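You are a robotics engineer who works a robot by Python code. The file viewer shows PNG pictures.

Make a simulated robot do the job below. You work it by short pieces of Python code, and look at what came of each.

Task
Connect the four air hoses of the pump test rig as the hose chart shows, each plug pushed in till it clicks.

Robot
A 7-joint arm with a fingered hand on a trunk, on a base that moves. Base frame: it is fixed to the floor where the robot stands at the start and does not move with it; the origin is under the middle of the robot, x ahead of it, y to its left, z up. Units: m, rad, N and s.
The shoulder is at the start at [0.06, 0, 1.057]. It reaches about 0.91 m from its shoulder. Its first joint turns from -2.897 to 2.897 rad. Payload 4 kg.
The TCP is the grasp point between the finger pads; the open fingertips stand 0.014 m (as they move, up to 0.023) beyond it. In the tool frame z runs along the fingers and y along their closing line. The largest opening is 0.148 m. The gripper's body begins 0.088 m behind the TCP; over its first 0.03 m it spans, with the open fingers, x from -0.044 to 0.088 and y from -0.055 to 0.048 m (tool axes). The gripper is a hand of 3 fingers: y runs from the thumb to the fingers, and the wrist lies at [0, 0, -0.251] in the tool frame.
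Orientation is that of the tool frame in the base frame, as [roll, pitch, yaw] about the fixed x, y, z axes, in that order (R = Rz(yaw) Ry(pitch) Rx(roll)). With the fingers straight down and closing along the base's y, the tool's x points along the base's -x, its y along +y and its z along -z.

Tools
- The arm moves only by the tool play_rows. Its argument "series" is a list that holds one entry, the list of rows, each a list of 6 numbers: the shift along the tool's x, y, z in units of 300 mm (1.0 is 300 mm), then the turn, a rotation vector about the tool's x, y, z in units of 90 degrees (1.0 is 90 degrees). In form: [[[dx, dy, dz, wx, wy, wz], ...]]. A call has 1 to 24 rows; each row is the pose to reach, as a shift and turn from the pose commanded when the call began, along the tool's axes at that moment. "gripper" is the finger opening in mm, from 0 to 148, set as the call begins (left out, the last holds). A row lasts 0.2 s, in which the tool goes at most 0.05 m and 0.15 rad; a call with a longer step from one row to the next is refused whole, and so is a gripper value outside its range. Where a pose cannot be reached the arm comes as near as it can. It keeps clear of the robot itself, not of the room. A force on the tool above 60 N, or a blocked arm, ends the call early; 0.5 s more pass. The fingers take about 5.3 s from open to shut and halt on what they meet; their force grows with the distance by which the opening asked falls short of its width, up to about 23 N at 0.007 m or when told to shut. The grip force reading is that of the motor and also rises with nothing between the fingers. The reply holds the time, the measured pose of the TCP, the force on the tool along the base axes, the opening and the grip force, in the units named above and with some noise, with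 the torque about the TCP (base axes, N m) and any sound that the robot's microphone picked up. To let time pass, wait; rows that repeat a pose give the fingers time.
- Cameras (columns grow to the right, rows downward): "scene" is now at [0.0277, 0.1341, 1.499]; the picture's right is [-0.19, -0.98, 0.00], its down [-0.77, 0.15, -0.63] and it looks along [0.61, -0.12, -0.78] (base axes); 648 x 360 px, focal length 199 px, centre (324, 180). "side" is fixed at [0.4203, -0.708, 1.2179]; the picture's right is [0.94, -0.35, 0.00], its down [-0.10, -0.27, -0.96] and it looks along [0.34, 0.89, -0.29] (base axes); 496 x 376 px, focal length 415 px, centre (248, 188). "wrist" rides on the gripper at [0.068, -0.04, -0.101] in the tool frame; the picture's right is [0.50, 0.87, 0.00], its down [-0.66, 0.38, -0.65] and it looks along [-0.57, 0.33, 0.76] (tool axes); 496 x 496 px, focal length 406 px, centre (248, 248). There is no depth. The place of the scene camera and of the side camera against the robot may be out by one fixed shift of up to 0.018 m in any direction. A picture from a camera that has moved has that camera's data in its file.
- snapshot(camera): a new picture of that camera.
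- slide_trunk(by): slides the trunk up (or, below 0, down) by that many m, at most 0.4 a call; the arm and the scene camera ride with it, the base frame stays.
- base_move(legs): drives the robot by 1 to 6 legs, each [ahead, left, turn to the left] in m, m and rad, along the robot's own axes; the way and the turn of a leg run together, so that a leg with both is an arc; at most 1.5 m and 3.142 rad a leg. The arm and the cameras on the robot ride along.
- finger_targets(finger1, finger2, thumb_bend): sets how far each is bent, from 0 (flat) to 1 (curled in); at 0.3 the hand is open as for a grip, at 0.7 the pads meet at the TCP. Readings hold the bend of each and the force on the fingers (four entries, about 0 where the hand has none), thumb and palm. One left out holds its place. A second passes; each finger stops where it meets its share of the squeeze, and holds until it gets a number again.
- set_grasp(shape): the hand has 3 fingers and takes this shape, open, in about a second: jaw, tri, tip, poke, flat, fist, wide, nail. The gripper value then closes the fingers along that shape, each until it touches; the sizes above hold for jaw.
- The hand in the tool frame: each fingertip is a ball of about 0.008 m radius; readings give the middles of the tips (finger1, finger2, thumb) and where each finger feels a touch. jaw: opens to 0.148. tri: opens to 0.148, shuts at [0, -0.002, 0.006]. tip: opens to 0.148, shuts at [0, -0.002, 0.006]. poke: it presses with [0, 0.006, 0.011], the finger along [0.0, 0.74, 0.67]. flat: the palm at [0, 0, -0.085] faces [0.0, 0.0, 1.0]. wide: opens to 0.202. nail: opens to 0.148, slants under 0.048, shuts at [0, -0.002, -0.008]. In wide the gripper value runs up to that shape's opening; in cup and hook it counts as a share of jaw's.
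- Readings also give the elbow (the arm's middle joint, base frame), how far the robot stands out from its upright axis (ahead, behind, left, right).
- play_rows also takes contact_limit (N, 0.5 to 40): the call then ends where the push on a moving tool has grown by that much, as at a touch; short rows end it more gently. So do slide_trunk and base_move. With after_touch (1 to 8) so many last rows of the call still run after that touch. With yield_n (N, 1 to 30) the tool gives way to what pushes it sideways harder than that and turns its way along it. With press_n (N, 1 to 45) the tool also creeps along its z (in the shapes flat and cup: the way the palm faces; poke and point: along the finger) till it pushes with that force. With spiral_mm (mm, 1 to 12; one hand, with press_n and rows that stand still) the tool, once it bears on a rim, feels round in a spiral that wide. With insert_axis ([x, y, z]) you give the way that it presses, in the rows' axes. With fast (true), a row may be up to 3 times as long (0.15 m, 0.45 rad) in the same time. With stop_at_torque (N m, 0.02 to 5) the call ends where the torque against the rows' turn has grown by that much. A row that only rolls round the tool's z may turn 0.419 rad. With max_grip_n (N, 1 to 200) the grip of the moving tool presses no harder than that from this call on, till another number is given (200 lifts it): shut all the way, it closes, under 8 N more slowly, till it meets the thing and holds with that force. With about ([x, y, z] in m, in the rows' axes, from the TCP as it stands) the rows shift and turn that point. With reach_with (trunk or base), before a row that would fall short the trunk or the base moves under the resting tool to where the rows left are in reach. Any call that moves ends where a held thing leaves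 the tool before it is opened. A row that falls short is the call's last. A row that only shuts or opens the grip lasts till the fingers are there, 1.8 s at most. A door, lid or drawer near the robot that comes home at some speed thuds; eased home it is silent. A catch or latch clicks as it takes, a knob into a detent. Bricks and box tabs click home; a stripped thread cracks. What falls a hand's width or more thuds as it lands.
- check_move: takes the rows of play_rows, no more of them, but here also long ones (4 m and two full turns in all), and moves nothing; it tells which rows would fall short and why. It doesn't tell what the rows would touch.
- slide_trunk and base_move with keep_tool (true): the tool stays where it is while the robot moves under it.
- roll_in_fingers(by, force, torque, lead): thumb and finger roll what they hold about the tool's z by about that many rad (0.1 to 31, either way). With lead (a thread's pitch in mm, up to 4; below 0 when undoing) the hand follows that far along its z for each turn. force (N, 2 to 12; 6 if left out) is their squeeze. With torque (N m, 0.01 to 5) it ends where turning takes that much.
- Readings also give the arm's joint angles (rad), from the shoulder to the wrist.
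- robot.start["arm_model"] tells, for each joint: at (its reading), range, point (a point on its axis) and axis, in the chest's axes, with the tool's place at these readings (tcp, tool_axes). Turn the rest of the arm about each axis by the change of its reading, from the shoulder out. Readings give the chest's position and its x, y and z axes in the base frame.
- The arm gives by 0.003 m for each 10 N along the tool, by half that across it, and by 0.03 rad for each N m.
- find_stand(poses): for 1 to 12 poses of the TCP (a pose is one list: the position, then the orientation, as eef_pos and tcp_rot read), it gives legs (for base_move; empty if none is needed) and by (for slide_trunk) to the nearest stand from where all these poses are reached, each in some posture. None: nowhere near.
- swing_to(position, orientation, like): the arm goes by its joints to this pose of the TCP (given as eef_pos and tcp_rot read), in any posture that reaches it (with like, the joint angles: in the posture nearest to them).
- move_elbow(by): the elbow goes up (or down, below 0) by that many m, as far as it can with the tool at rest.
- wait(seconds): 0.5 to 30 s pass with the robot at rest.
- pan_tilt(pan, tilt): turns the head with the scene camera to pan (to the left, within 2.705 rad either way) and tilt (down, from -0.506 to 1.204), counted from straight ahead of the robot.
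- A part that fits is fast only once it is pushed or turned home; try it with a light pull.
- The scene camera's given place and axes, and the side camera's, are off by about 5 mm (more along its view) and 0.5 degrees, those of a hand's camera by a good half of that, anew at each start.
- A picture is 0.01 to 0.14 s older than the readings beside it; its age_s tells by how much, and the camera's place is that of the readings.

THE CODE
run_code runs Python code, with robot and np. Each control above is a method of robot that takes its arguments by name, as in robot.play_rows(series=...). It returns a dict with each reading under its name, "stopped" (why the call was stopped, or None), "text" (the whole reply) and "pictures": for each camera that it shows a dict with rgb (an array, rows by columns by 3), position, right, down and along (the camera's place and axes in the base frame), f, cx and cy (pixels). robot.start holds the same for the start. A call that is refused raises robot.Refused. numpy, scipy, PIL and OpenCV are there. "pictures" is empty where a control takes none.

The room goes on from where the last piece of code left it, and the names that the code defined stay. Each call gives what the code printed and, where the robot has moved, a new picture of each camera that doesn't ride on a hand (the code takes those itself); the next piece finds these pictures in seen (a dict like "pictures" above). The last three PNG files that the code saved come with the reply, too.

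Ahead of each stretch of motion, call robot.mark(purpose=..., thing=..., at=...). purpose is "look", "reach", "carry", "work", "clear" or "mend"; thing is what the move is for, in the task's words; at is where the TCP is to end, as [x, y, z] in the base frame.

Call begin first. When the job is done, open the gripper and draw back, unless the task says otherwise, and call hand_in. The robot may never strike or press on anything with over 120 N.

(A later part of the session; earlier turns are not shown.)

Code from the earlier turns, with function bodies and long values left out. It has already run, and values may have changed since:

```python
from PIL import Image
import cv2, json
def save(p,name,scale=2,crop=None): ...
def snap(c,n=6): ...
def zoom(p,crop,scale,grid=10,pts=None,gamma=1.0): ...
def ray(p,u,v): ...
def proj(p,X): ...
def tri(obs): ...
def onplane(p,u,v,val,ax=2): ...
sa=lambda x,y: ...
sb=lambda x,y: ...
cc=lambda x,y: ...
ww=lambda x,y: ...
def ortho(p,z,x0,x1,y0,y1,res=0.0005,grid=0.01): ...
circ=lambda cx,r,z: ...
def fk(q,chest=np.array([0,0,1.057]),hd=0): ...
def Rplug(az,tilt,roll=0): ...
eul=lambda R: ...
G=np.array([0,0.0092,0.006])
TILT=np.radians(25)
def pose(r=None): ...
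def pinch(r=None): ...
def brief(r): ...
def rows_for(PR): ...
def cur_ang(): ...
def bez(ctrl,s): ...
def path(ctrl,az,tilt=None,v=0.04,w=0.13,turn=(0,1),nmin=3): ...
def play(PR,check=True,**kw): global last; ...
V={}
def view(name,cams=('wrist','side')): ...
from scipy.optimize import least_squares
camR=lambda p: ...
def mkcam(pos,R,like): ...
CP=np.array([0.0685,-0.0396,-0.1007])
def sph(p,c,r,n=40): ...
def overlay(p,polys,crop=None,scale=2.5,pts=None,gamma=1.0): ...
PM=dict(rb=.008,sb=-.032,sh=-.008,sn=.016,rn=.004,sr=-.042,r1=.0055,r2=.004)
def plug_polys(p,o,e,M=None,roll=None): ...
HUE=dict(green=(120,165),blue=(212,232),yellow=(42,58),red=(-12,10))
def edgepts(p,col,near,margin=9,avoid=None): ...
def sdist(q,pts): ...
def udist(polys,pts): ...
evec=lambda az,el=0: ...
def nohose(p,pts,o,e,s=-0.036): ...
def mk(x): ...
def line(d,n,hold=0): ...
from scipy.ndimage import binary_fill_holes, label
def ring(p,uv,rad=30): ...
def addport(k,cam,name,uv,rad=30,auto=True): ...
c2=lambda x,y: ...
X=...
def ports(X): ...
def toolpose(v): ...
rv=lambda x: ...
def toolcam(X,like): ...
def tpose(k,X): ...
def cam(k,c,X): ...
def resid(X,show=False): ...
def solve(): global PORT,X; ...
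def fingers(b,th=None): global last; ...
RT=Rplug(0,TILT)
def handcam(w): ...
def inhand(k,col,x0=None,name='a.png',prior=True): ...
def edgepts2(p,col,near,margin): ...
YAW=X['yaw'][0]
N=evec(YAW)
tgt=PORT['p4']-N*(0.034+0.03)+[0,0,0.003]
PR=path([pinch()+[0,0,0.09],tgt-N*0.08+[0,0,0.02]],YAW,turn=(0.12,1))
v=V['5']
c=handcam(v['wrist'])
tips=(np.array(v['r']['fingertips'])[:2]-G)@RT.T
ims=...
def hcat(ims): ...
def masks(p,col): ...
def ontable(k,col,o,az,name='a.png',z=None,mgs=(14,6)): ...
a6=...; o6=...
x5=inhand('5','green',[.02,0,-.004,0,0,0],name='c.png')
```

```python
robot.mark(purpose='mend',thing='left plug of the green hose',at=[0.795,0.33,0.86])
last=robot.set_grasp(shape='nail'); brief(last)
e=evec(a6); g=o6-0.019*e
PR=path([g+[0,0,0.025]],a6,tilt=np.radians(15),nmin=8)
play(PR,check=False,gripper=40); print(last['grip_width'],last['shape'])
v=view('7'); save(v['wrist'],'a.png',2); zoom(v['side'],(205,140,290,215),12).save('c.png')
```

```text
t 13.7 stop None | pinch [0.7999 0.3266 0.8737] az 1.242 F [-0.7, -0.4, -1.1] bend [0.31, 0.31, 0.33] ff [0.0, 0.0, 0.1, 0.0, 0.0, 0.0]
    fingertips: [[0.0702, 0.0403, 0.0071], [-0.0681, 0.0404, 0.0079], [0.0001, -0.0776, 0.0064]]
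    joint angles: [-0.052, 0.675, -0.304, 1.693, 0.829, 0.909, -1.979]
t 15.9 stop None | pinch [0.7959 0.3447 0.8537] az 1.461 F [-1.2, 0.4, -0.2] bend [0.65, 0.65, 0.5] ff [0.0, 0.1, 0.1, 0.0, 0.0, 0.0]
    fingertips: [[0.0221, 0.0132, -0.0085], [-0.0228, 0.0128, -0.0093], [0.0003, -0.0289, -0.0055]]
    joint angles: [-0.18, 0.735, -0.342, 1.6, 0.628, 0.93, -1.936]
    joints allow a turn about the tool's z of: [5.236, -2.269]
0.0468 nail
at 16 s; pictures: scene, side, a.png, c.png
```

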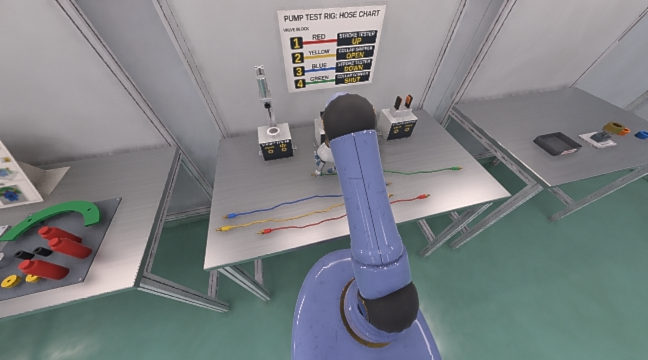

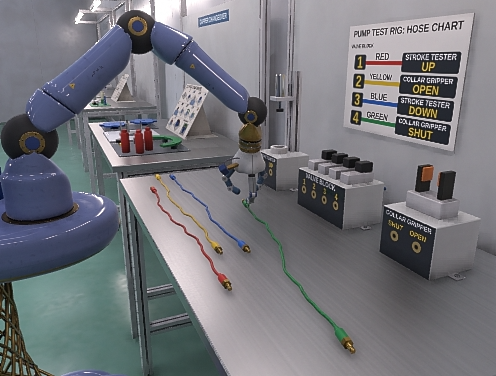

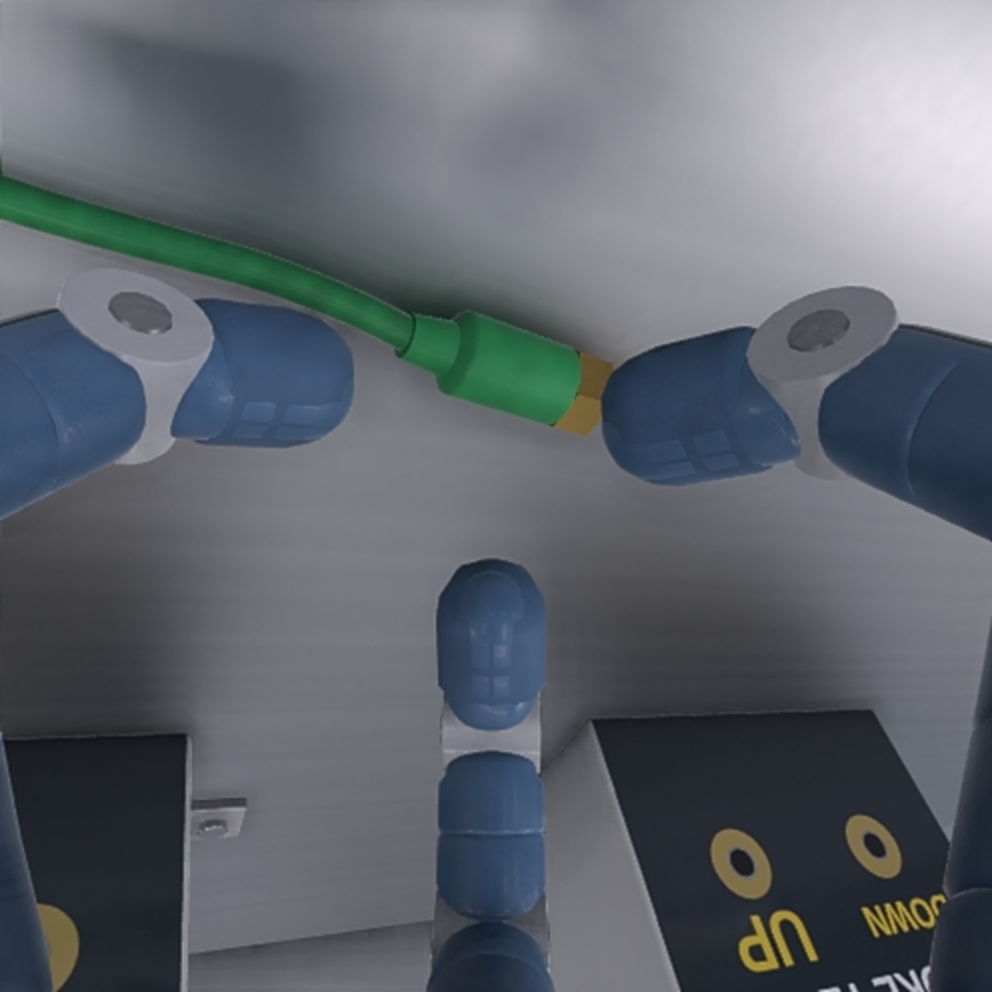

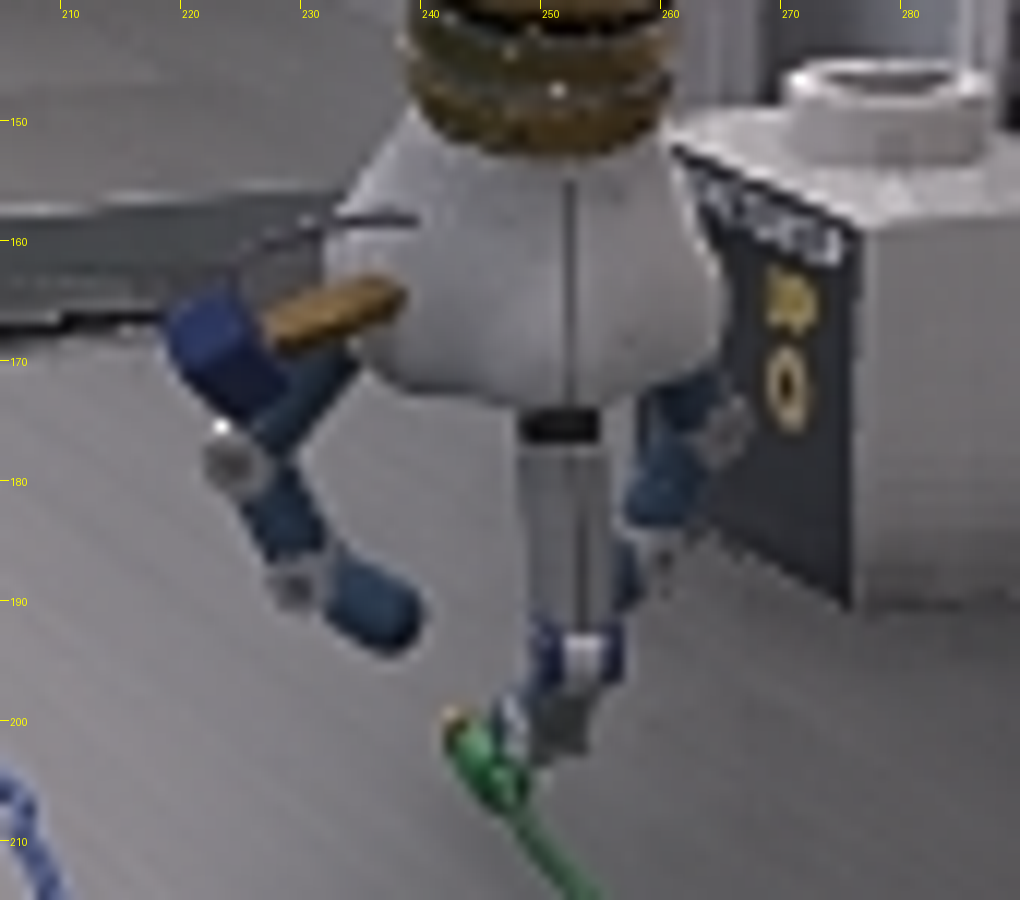

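```python
print(last['text'])
tc=toolcam(X,V['7']['wrist'])
def fplane(u,v,off,ang=np.radians(30),sgn=1):
    rad=np.array([np.cos(ang),np.sin(ang),0]); l=sgn*np.array([np.sin(ang),-np.cos(ang),0]); o,d=ray(tc,u,v); q=o+d*(off-o@l)/(d@l); return np.array([q@rad,q[2]])
for off in (0.008,0.0095):
    print(off,'j3 .59',fplane(390,155,off),'j3 .67',fplane(335,179,off),'j2 .67',fplane(437,231,off),'j3 nail',fplane(410,165,off),'thumb nail j3',fplane(70,156,off,np.radians(270),-1),'thumb fist',fplane(151,269,off+.003,np.radians(270),-1),fplane(289,303,off,np.radians(270),-1))
w=V['7']['wrist']
hcat([overlay(w,[sph(tc,np.array(t),.008) for t in last['fingertips']],cr,5,gamma=.7) for cr in [(60,125,200,255),(290,125,430,255)]]).save('a.png')
```

```text
time: 15.9
eef_pos: [0.7948, 0.3343, 0.8571]
tcp_rot: [2.877, -0.001, 3.032]
force: [-1.2, 0.4, -0.2]
moment: [0.02, 0.02, 0.0]
grip_width: 0.0468
grip_force: 0.0
shape: nail
bend: [0.65, 0.65, 0.5]
finger forces: [0.0, 0.1, 0.1, 0.0, 0.0, 0.0]
fingertips: [[0.0221, 0.0132, -0.0085], [-0.0228, 0.0128, -0.0093], [0.0003, -0.0289, -0.0055]]
joint angles: [-0.18, 0.735, -0.342, 1.6, 0.628, 0.93, -1.936]
elbow: [0.526, 0.3317, 1.2858]
joints allow a turn about the tool's z of: [5.236, -2.269]
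trunk travel left (down, up): [-0.492, 0.098]
robot x, y, heading: [0.2164, 0.2954, 0.012]
stands out: [0.651, 0.339, 0.324, 0.305]
chest position: [0.2174, 0.2967, 1.0578]
chest axes: [[1.0, 0.0076, -0.0001], [-0.0076, 1.0, 0.0], [0.0001, 0.0, 1.0]]
head pan, tilt: [-0.192, 0.895]
0.008 j3 .59 [ 0.0447 -0.0085] j3 .67 [ 0.0304 -0.0079] j2 .67 [ 0.0455 -0.0391] j3 nail [ 0.0474 -0.0158] thumb nail j3 [ 0.0515 -0.0156] thumb fist [ 0.0279 -0.043 ] [-0.0066 -0.034 ]
0.0095 j3 .59 [ 0.0446 -0.0108] j3 .67 [ 0.0306 -0.0102] j2 .67 [ 0.0454 -0.0406] j3 nail [ 0.0472 -0.0179] thumb nail j3 [ 0.0512 -0.0177] thumb fist [ 0.0282 -0.0445] [-0.0054 -0.0356]
at 16 s; pictures: a.png
```

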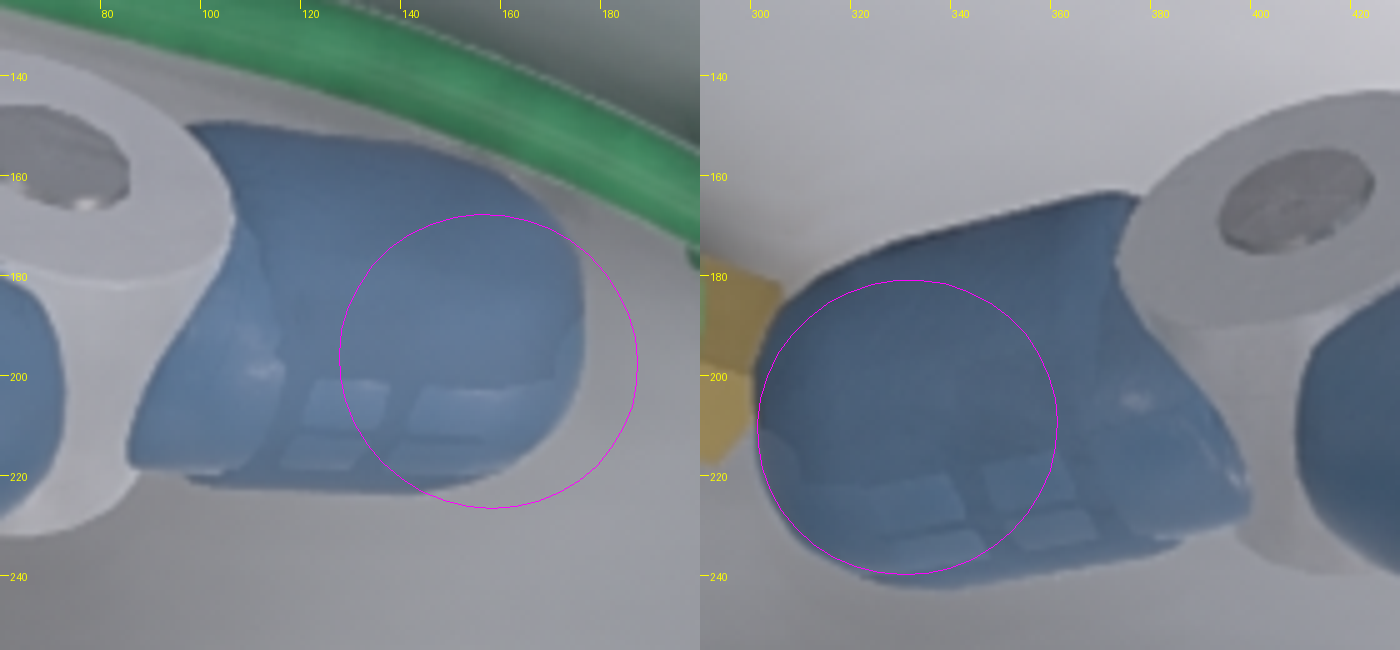

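```python
last=robot.finger_targets(thumb_bend=1.0); brief(last)
v=view('8'); save(v['wrist'],'a.png',2)
o8,a8=ontable('8','green',o6,a6,'b.png',z=0.829)
```

```text
t 17.2 stop None | pinch [0.7959 0.3448 0.8538] az 1.461 F [0.17, 0.12, 0.09] bend [0.63, 0.64, 0.93] ff [0.0, 0.0, 0.1, 0.0, 0.0, 0.1]
    fingertips: [[0.024, 0.0141, -0.0084], [-0.024, 0.0144, -0.008], [0.0003, 0.022, -0.0361]]
    joint angles: [-0.18, 0.735, -0.342, 1.6, 0.628, 0.93, -1.936]
on table [0.7995 0.3646 0.829 ] az 1.467 roll 0.01 cost 17.0 n 200
at 17 s; pictures: scene, side, a.png, b.png
```

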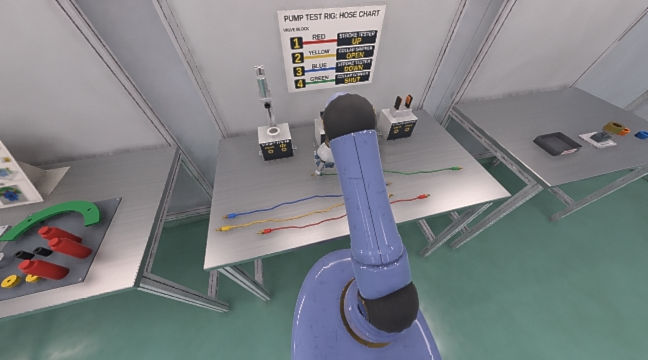

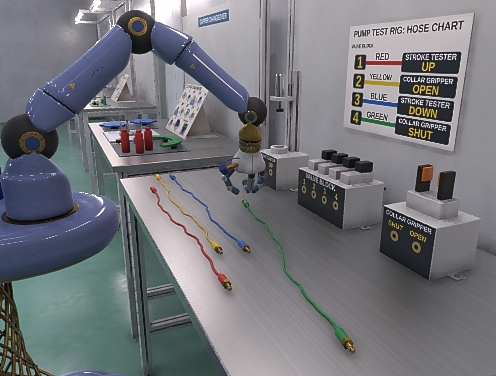

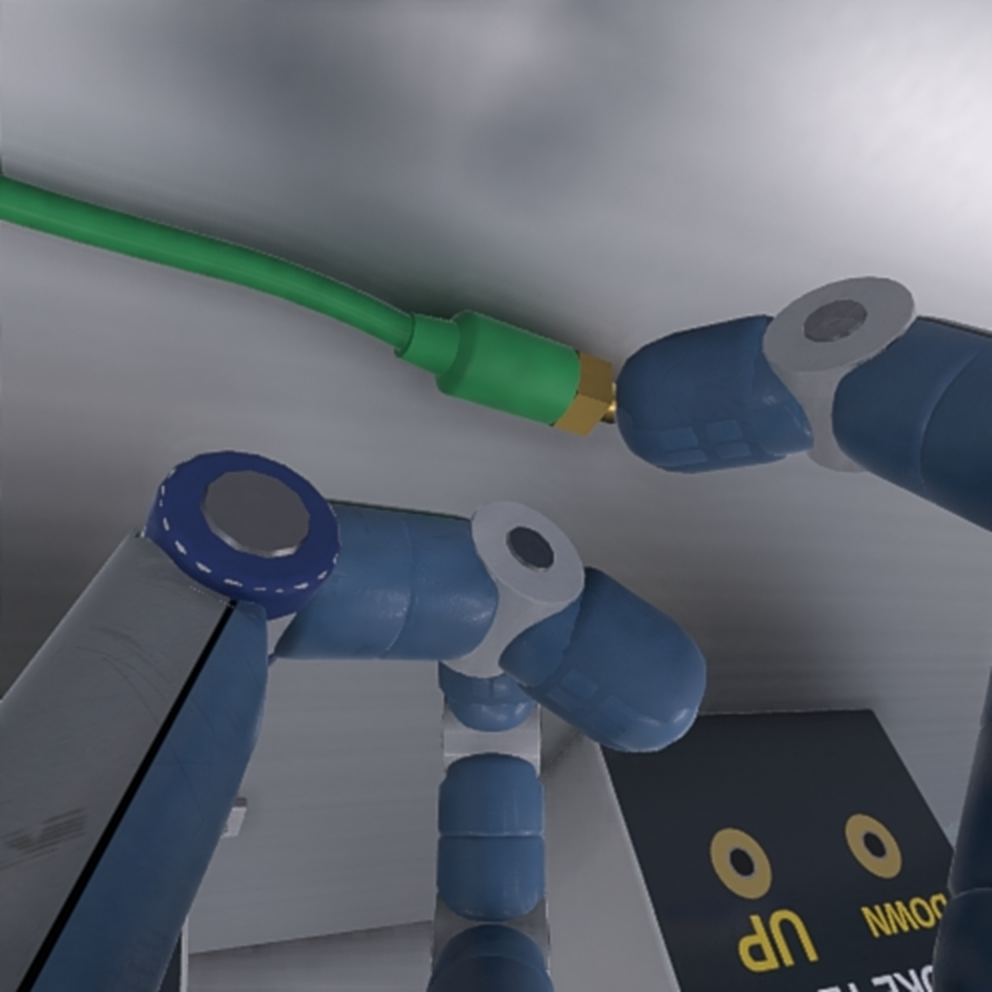

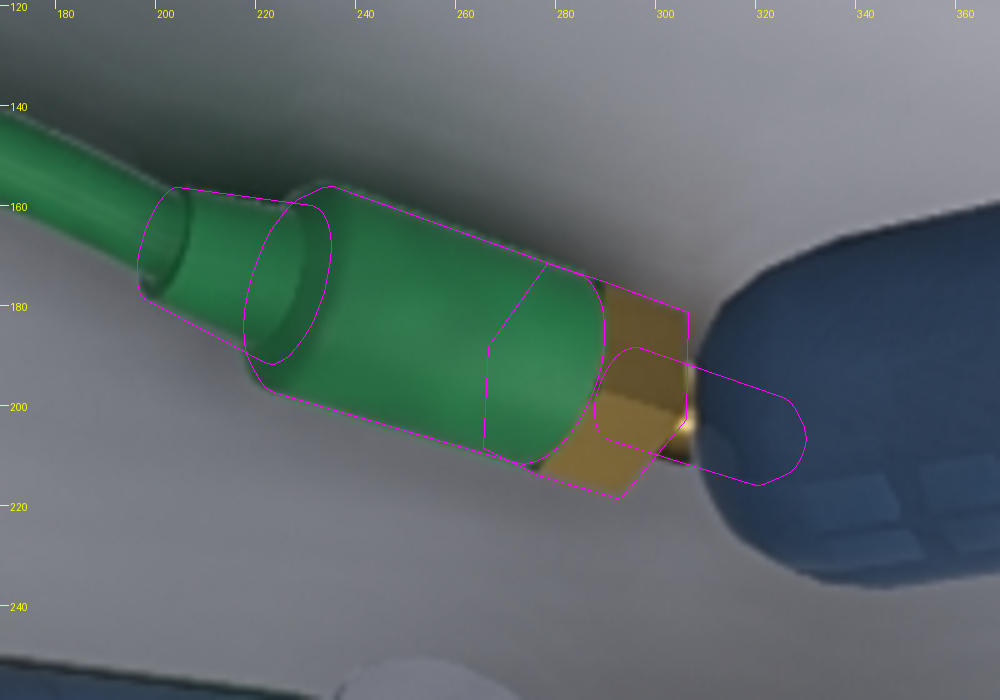

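```python
G=np.array([0,0.008,-0.008]); TILT=np.radians(15); RT=Rplug(0,TILT)
def brief(r):
    p,R=pose(r)
    print('t',r['time'],'| pinch',pinch(r),'az %.3f'%np.arctan2(-R[0,0],R[1,0]),'F',r['force'],r.get('mean force',''),'M',r['moment'],'bend',r['bend'],'ff',r['finger forces'])
    known=('time','eef_pos','tcp_rot','force','mean force','moment','grip_','shape','bend','finger forces','elbow','trunk','robot x','stands','chest','head','joints allow')
    for l in r['text'].split('\n'):
        if not l.startswith(known): print('   ',l)
e=evec(a8); g=o8-0.018*e
robot.mark(purpose='mend',thing='left plug of the green hose',at=[float(x) for x in g-Rplug(a8,TILT)@G])
play(path([g+[0,0,0.02],g+[0,0,0.007]],a8,v=0.03),check=False,max_grip_n=6)
play(line([0,0,-0.014],10),check=False,contact_limit=2.0)
v=view('9'); save(v['wrist'],'a.png',2)
```

```text
t 18.7 | pinch [0.7974 0.3467 0.8357] az 1.468 F [-0.9, 0.3, 0.3]  M [-0.05, 0.0, 0.01] bend [0.63, 0.64, 1.0] ff [0.0, 0.1, 0.0, 0.0, 0.0, 0.1]
    fingertips: [[0.024, 0.0141, -0.0084], [-0.024, 0.0144, -0.008], [-0.0005, 0.0289, -0.0396]]
    joint angles: [-0.169, 0.789, -0.309, 1.602, 0.651, 0.864, -1.963]
t 20.9 | pinch [0.7961 0.3458 0.8279] az 1.468 F [0.0, 0.6, 0.6]  M [0.0, 0.04, -0.04] bend [0.63, 0.64, 1.0] ff [0.8, 0.3, 0.0, 0.0, 0.0, 0.0]
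    fingertips: [[0.024, 0.0141, -0.0084], [-0.024, 0.0144, -0.008], [-0.0005, 0.0289, -0.0396]]
    touch: [[0.023, 0.0064, -0.0003], -, -]
    joint angles: [-0.164, 0.803, -0.297, 1.606, 0.658, 0.845, -1.972]
    stopped in row 8: the force on the tool changed by as much as was asked; the commanded pose now lies on the row's line, as far along as the tool got
at 21 s; pictures: scene, side, a.png
```

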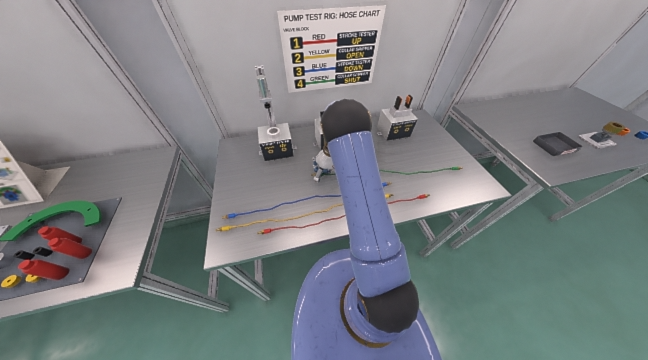

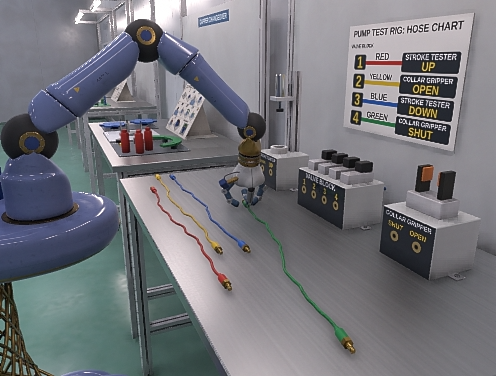

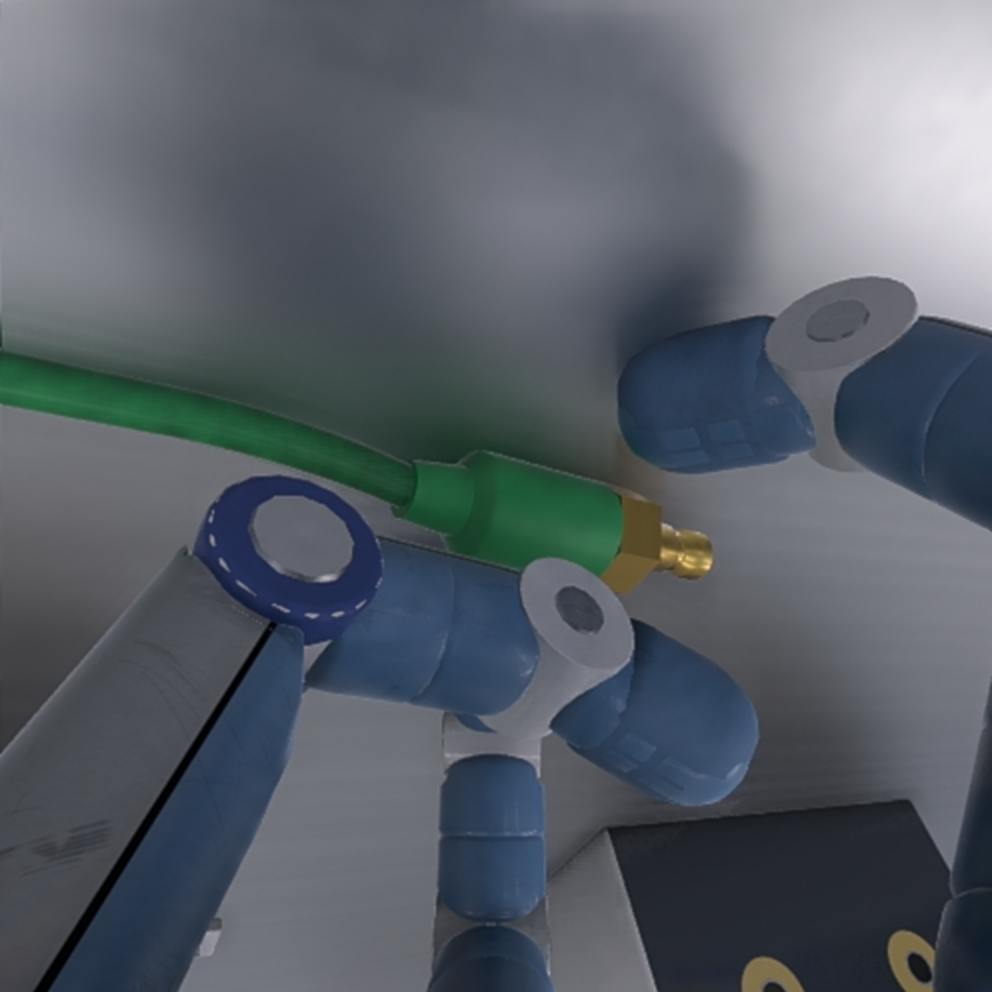

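```python
o9,a9=ontable('9','green',o8,a8,'b.png',z=0.828)
p,R=tpose('9',X); print('shoulder in level frame',RT@(R.T@(o9-p)-G))
fingers(0.9)
v=view('10'); save(v['wrist'],'a.png',2); zoom(v['side'],(225,180,270,215),16,gamma=.7).save('c.png')
```

```text
on table [0.8011 0.3658 0.828 ] az 1.458 roll 0.90 cost 87.5 n 277
shoulder in level frame [ 0.0198 -0.0029 -0.0001]
t 22.0 | pinch [0.7964 0.3459 0.8278] az 1.468 F [0.5, 0.4, 4.5] [0.28, 0.2, 3.2] M [0.01, 0.03, -0.03] bend [0.65, 0.65, 1.0] ff [2.3, 2.3, 0.0, 0.0, 0.0, 0.0]
    fingertips: [[0.0222, 0.013, -0.0068], [-0.021, 0.0134, -0.0061], [0.0002, 0.0283, -0.038]]
    touch: [[0.0203, 0.0053, 0.0015], [-0.0198, 0.0054, 0.0005], -]
    joint angles: [-0.164, 0.801, -0.298, 1.606, 0.656, 0.846, -1.97]
grip 2.9 0.026
at 22 s; pictures: scene, side, b.png, a.png, c.png
```

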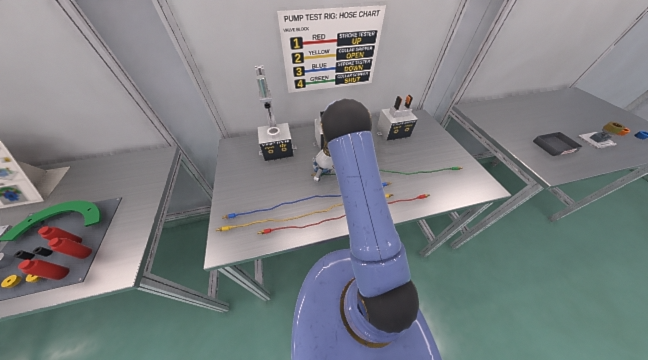

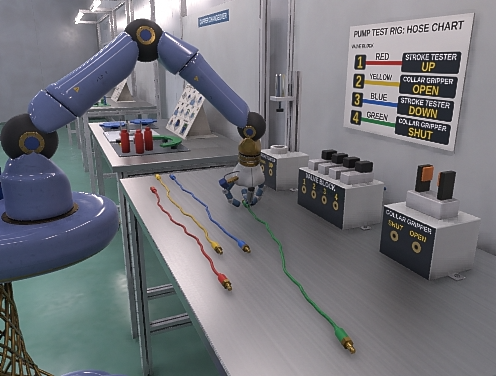

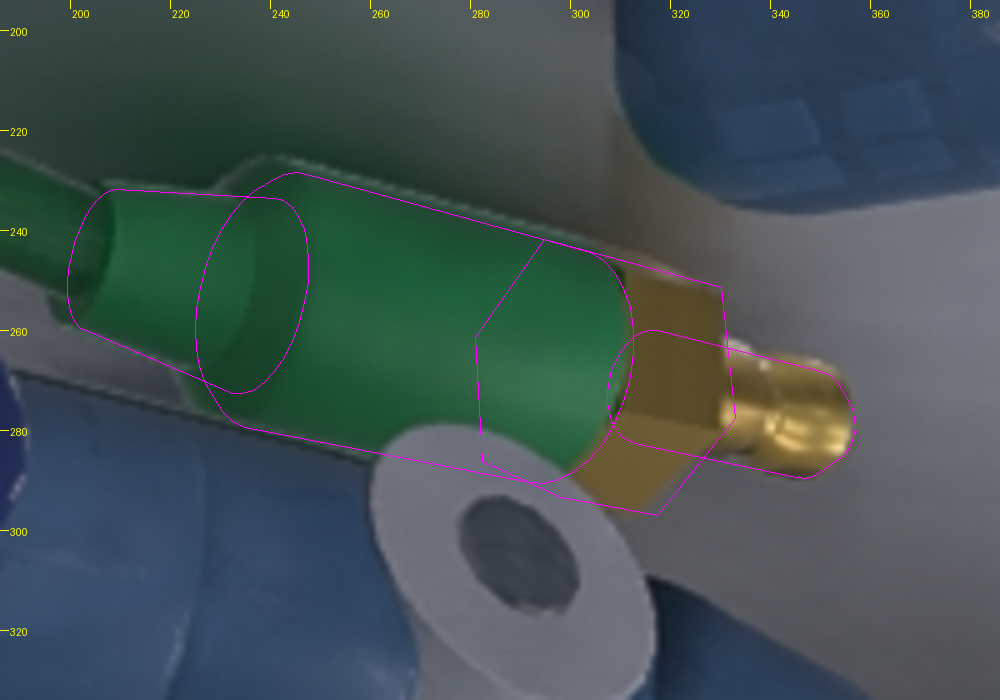

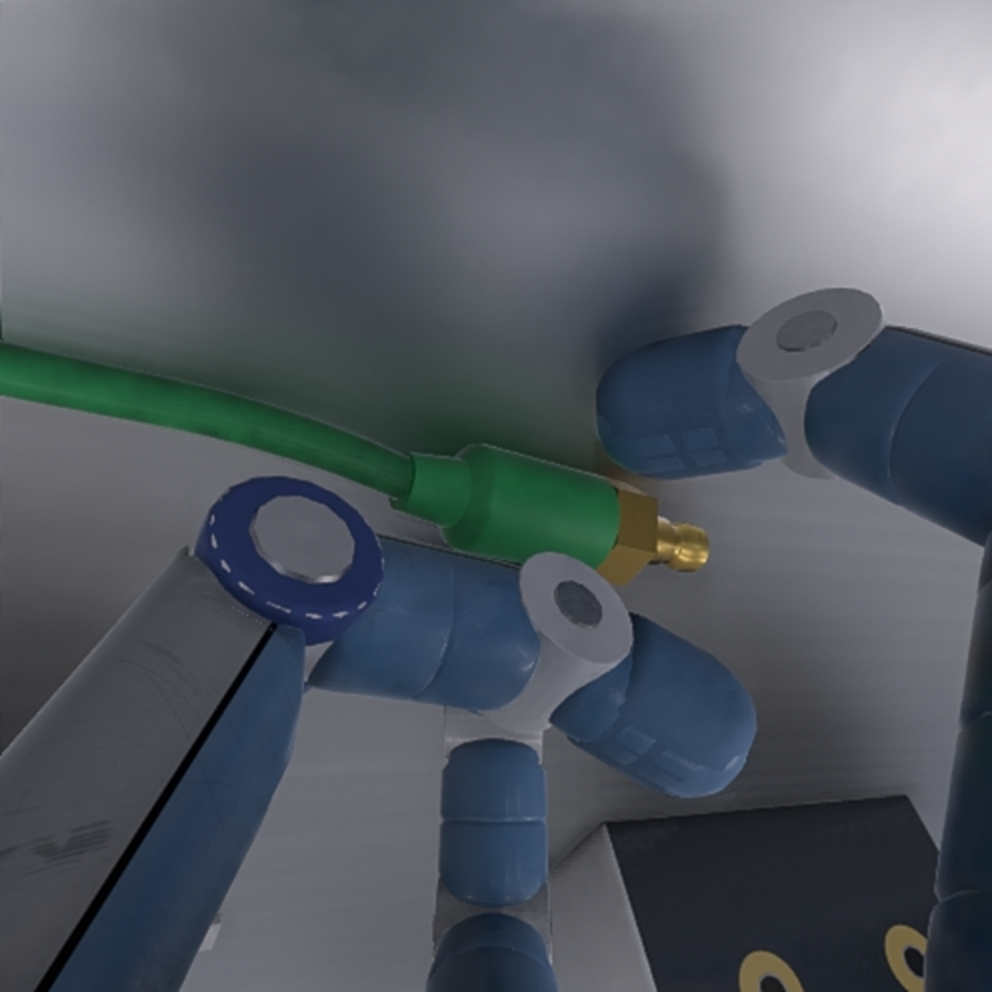

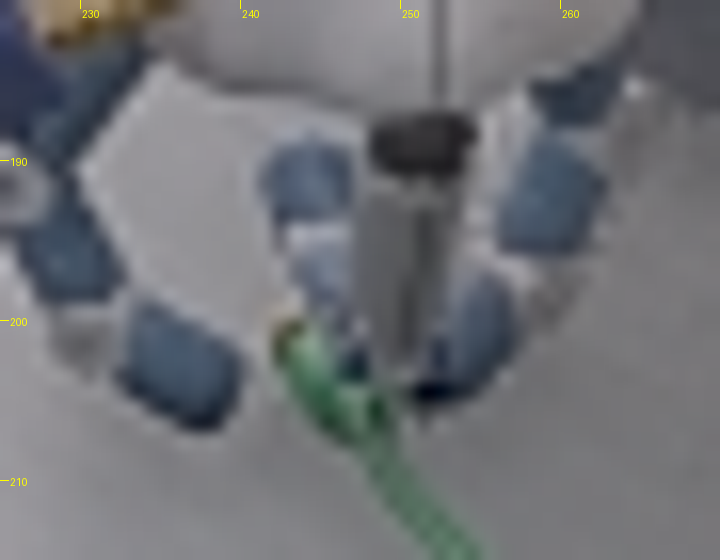

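```python
lat=np.array([-e[1],e[0],0])
play(line(np.array([0,0,0.003])-0.002*lat,3,1),check=False)
v=view('11'); save(v['wrist'],'a.png',2)
```

```text
t 23.0 | pinch [0.7996 0.347  0.8316] az 1.468 F [-0.2, -0.4, -0.4]  M [-0.01, 0.0, 0.0] bend [0.65, 0.65, 1.0] ff [0.0, 0.0, 0.0, 0.1, 0.0, 0.1]
    fingertips: [[0.0222, 0.013, -0.0068], [-0.0204, 0.0133, -0.006], [-0.001, 0.0277, -0.0385]]
    joint angles: [-0.164, 0.803, -0.3, 1.593, 0.651, 0.857, -1.963]
    stopped in row 4: the held thing left the tool; the commanded pose is now the measured one
at 23 s; pictures: scene, side, a.png
```

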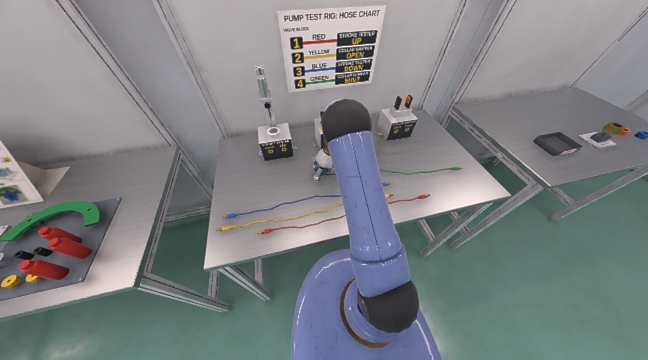

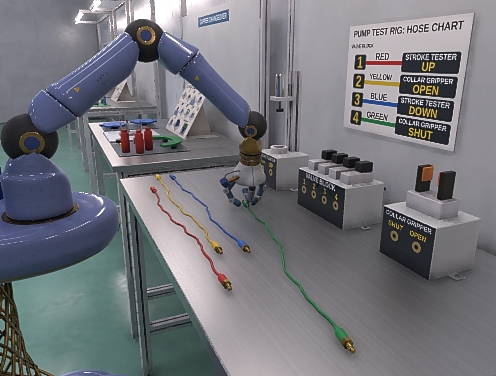

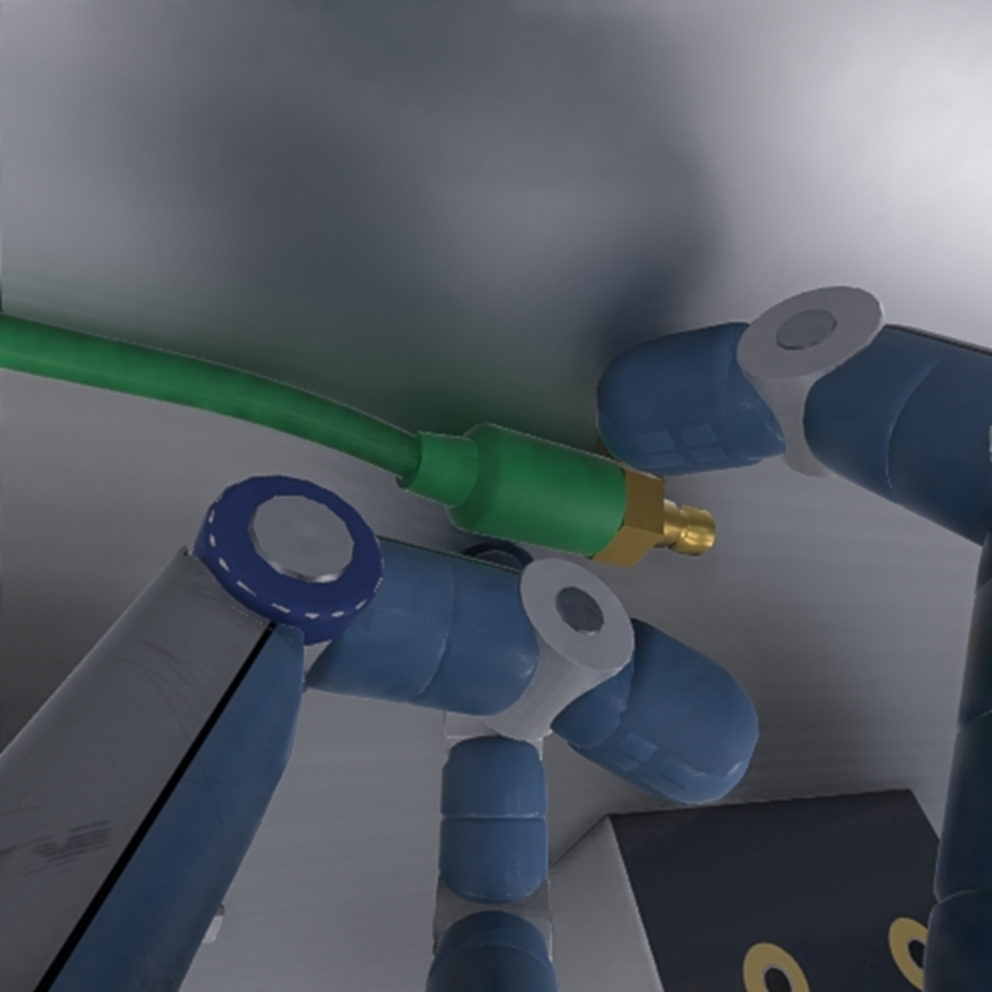

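```python
fingers(1.0)
v=view('12'); save(v['wrist'],'a.png',2); zoom(v['side'],(225,180,270,215),16,gamma=.7).save('c.png')
```

```text
t 24.3 | pinch [0.7997 0.3471 0.8316] az 1.468 F [0.0, -0.2, 0.0] [0.18, 0.05, 0.13] M [-0.01, -0.01, 0.02] bend [0.72, 0.72, 1.0] ff [2.4, 2.2, 0.0, 0.0, 0.0, 0.0]
    fingertips: [[0.0148, 0.0077, -0.0102], [-0.0122, 0.0062, -0.01], [0.0001, 0.0268, -0.0382]]
    touch: [[0.008, 0.0069, -0.0044], [-0.0067, 0.0072, -0.0052], -]
    joint angles: [-0.164, 0.803, -0.3, 1.593, 0.651, 0.857, -1.963]
grip 2.4 0.0224
at 24 s; pictures: scene, side, a.png, c.png
```

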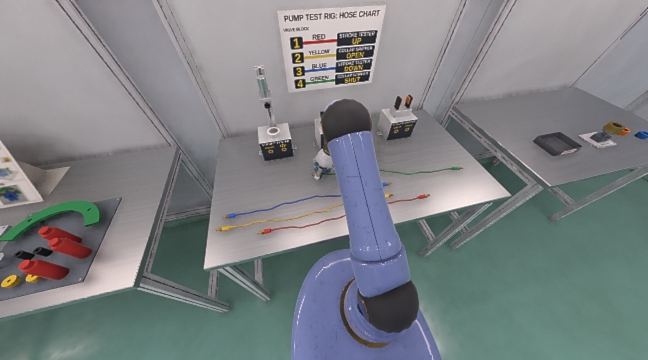

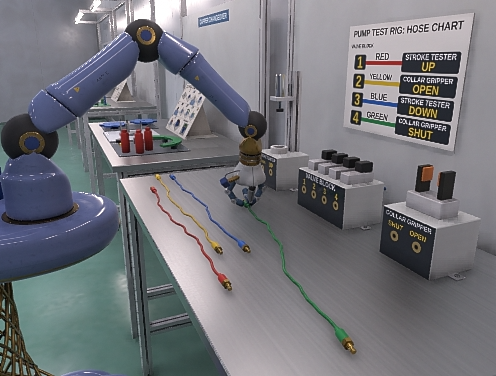

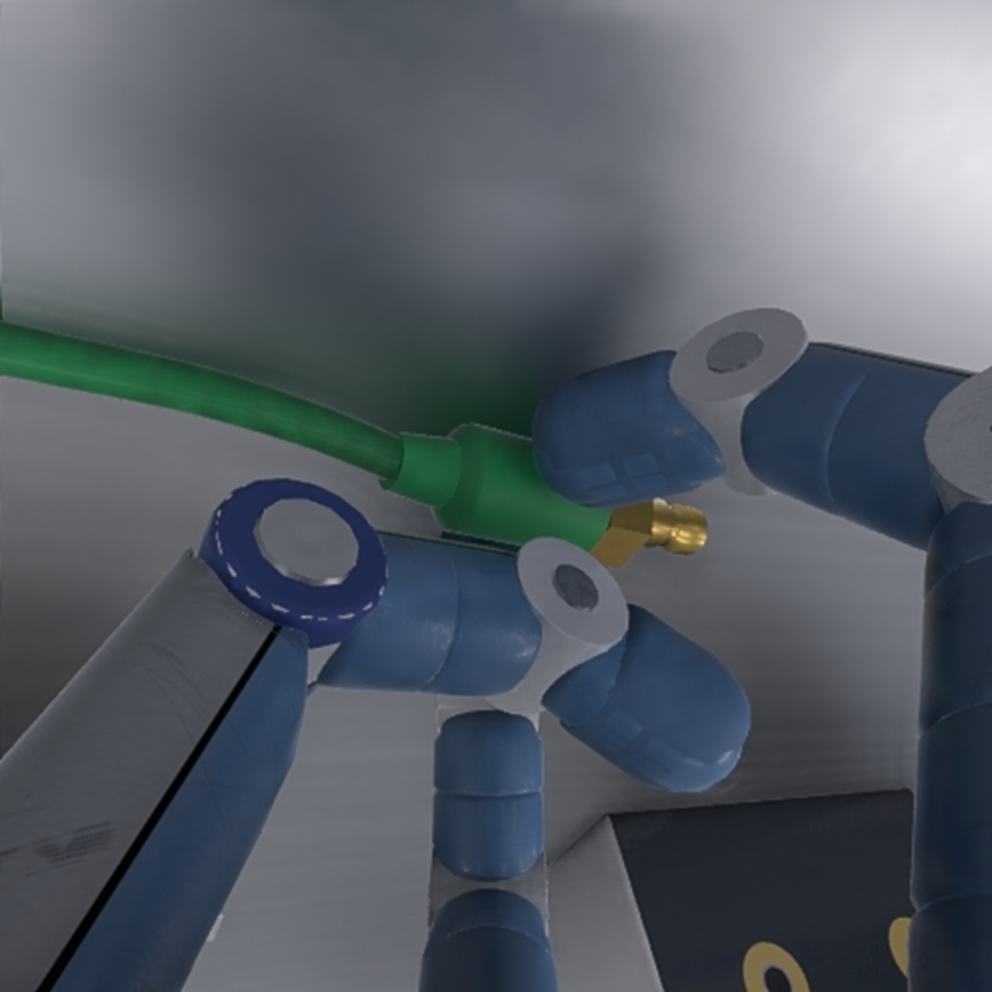

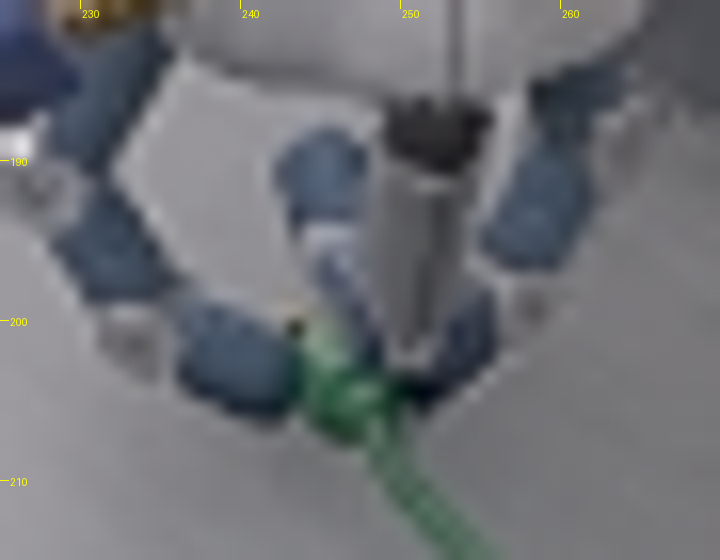

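```python
play(line([0,0,-0.0045],3,1),check=False)
v=view('13'); save(v['wrist'],'a.png',2); zoom(v['side'],(225,180,270,215),16,gamma=.7).save('c.png')
```

```text
t 25.6 | pinch [0.7996 0.347  0.8279] az 1.468 F [-0.4, 0.0, 4.2]  M [0.0, -0.04, 0.0] bend [0.72, 0.72, 1.0] ff [4.3, 3.7, 0.0, 0.0, 0.0, 0.0]
    fingertips: [[0.0144, 0.0068, -0.0106], [-0.0122, 0.0062, -0.01], [-0.0002, 0.027, -0.0398]]
    touch: [[0.0073, 0.0067, -0.0061], [-0.0071, 0.0065, -0.0071], -]
    joint angles: [-0.161, 0.808, -0.295, 1.593, 0.654, 0.852, -1.967]
at 26 s; pictures: scene, side, a.png, c.png
```

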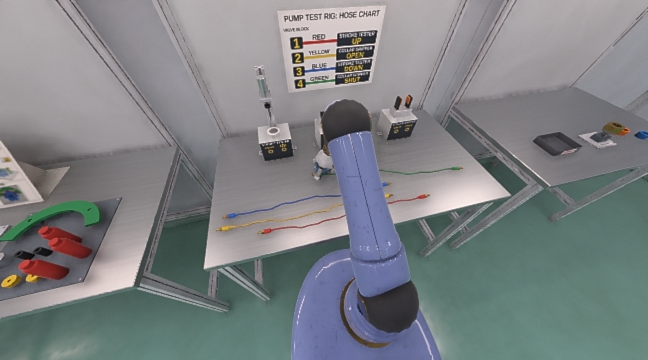

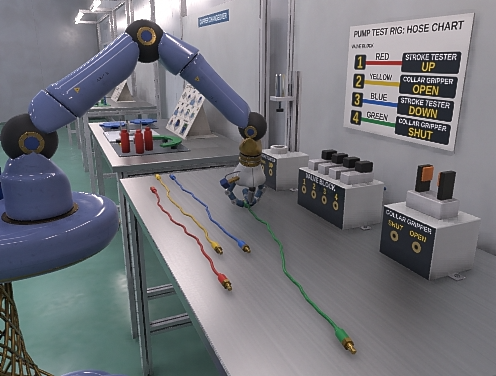

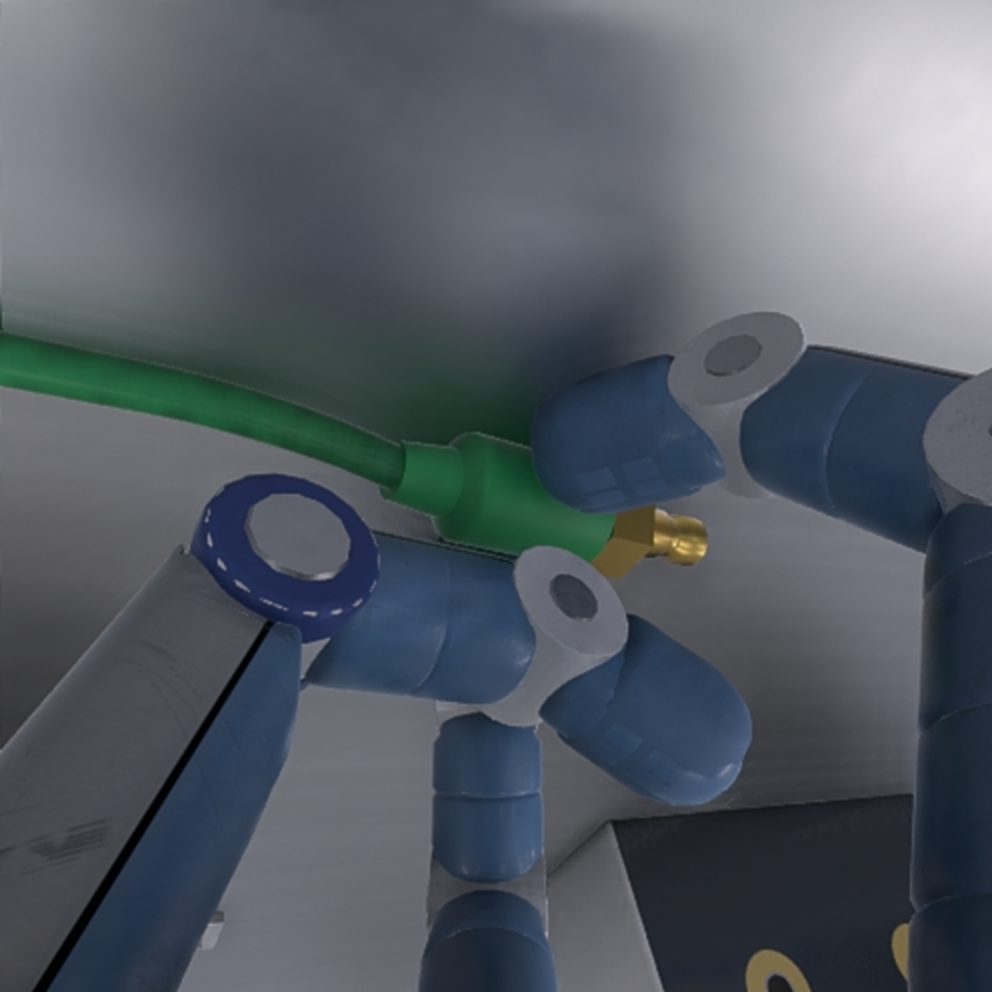

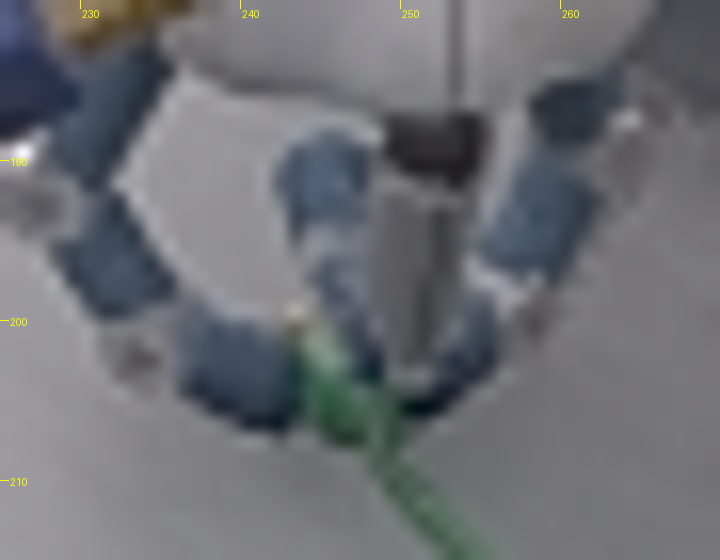

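```python
play(line([0,0,-0.003],2,1),check=False,max_grip_n=200)
v=view('14'); save(v['wrist'],'a.png',3,(170,150,400,330))
fingers(1.0)
v=view('15'); save(v['wrist'],'b.png',3,(170,150,400,330)); zoom(v['side'],(225,180,270,215),16,gamma=.7).save('c.png')
```

```text
t 26.7 | pinch [0.8011 0.3465 0.8255] az 1.468 F [0.7, 0.5, 4.9]  M [-0.02, 0.0, 0.01] bend [0.72, 0.72, 1.0] ff [3.3, 6.5, 0.1, 0.1, 0.0, 0.0]
    fingertips: [[0.0144, 0.0068, -0.0106], [-0.0133, 0.0072, -0.0115], [-0.0005, 0.0285, -0.0409]]
    touch: [[0.009, 0.0056, -0.0097], [-0.0091, 0.0045, -0.0064], -]
    joint angles: [-0.157, 0.812, -0.293, 1.592, 0.654, 0.846, -1.97]
t 27.8 | pinch [0.7995 0.347  0.8293] az 1.468 F [1.1, 1.7, 12.1] [0.68, 1.39, 10.39] M [-0.01, -0.06, 0.0] bend [0.72, 0.72, 1.0] ff [10.1, 13.6, 0.1, 0.1, 0.1, 0.1]
    fingertips: [[0.0132, 0.0063, -0.0077], [-0.0131, 0.0059, -0.008], [-0.0005, 0.028, -0.0404]]
    touch: [[0.0089, 0.0024, -0.0061], [-0.0086, 0.003, -0.0049], -]
    joint angles: [-0.159, 0.808, -0.295, 1.592, 0.654, 0.85, -1.967]
grip 11.7 0.0257
at 28 s; pictures: scene, side, a.png, b.png, c.png
```

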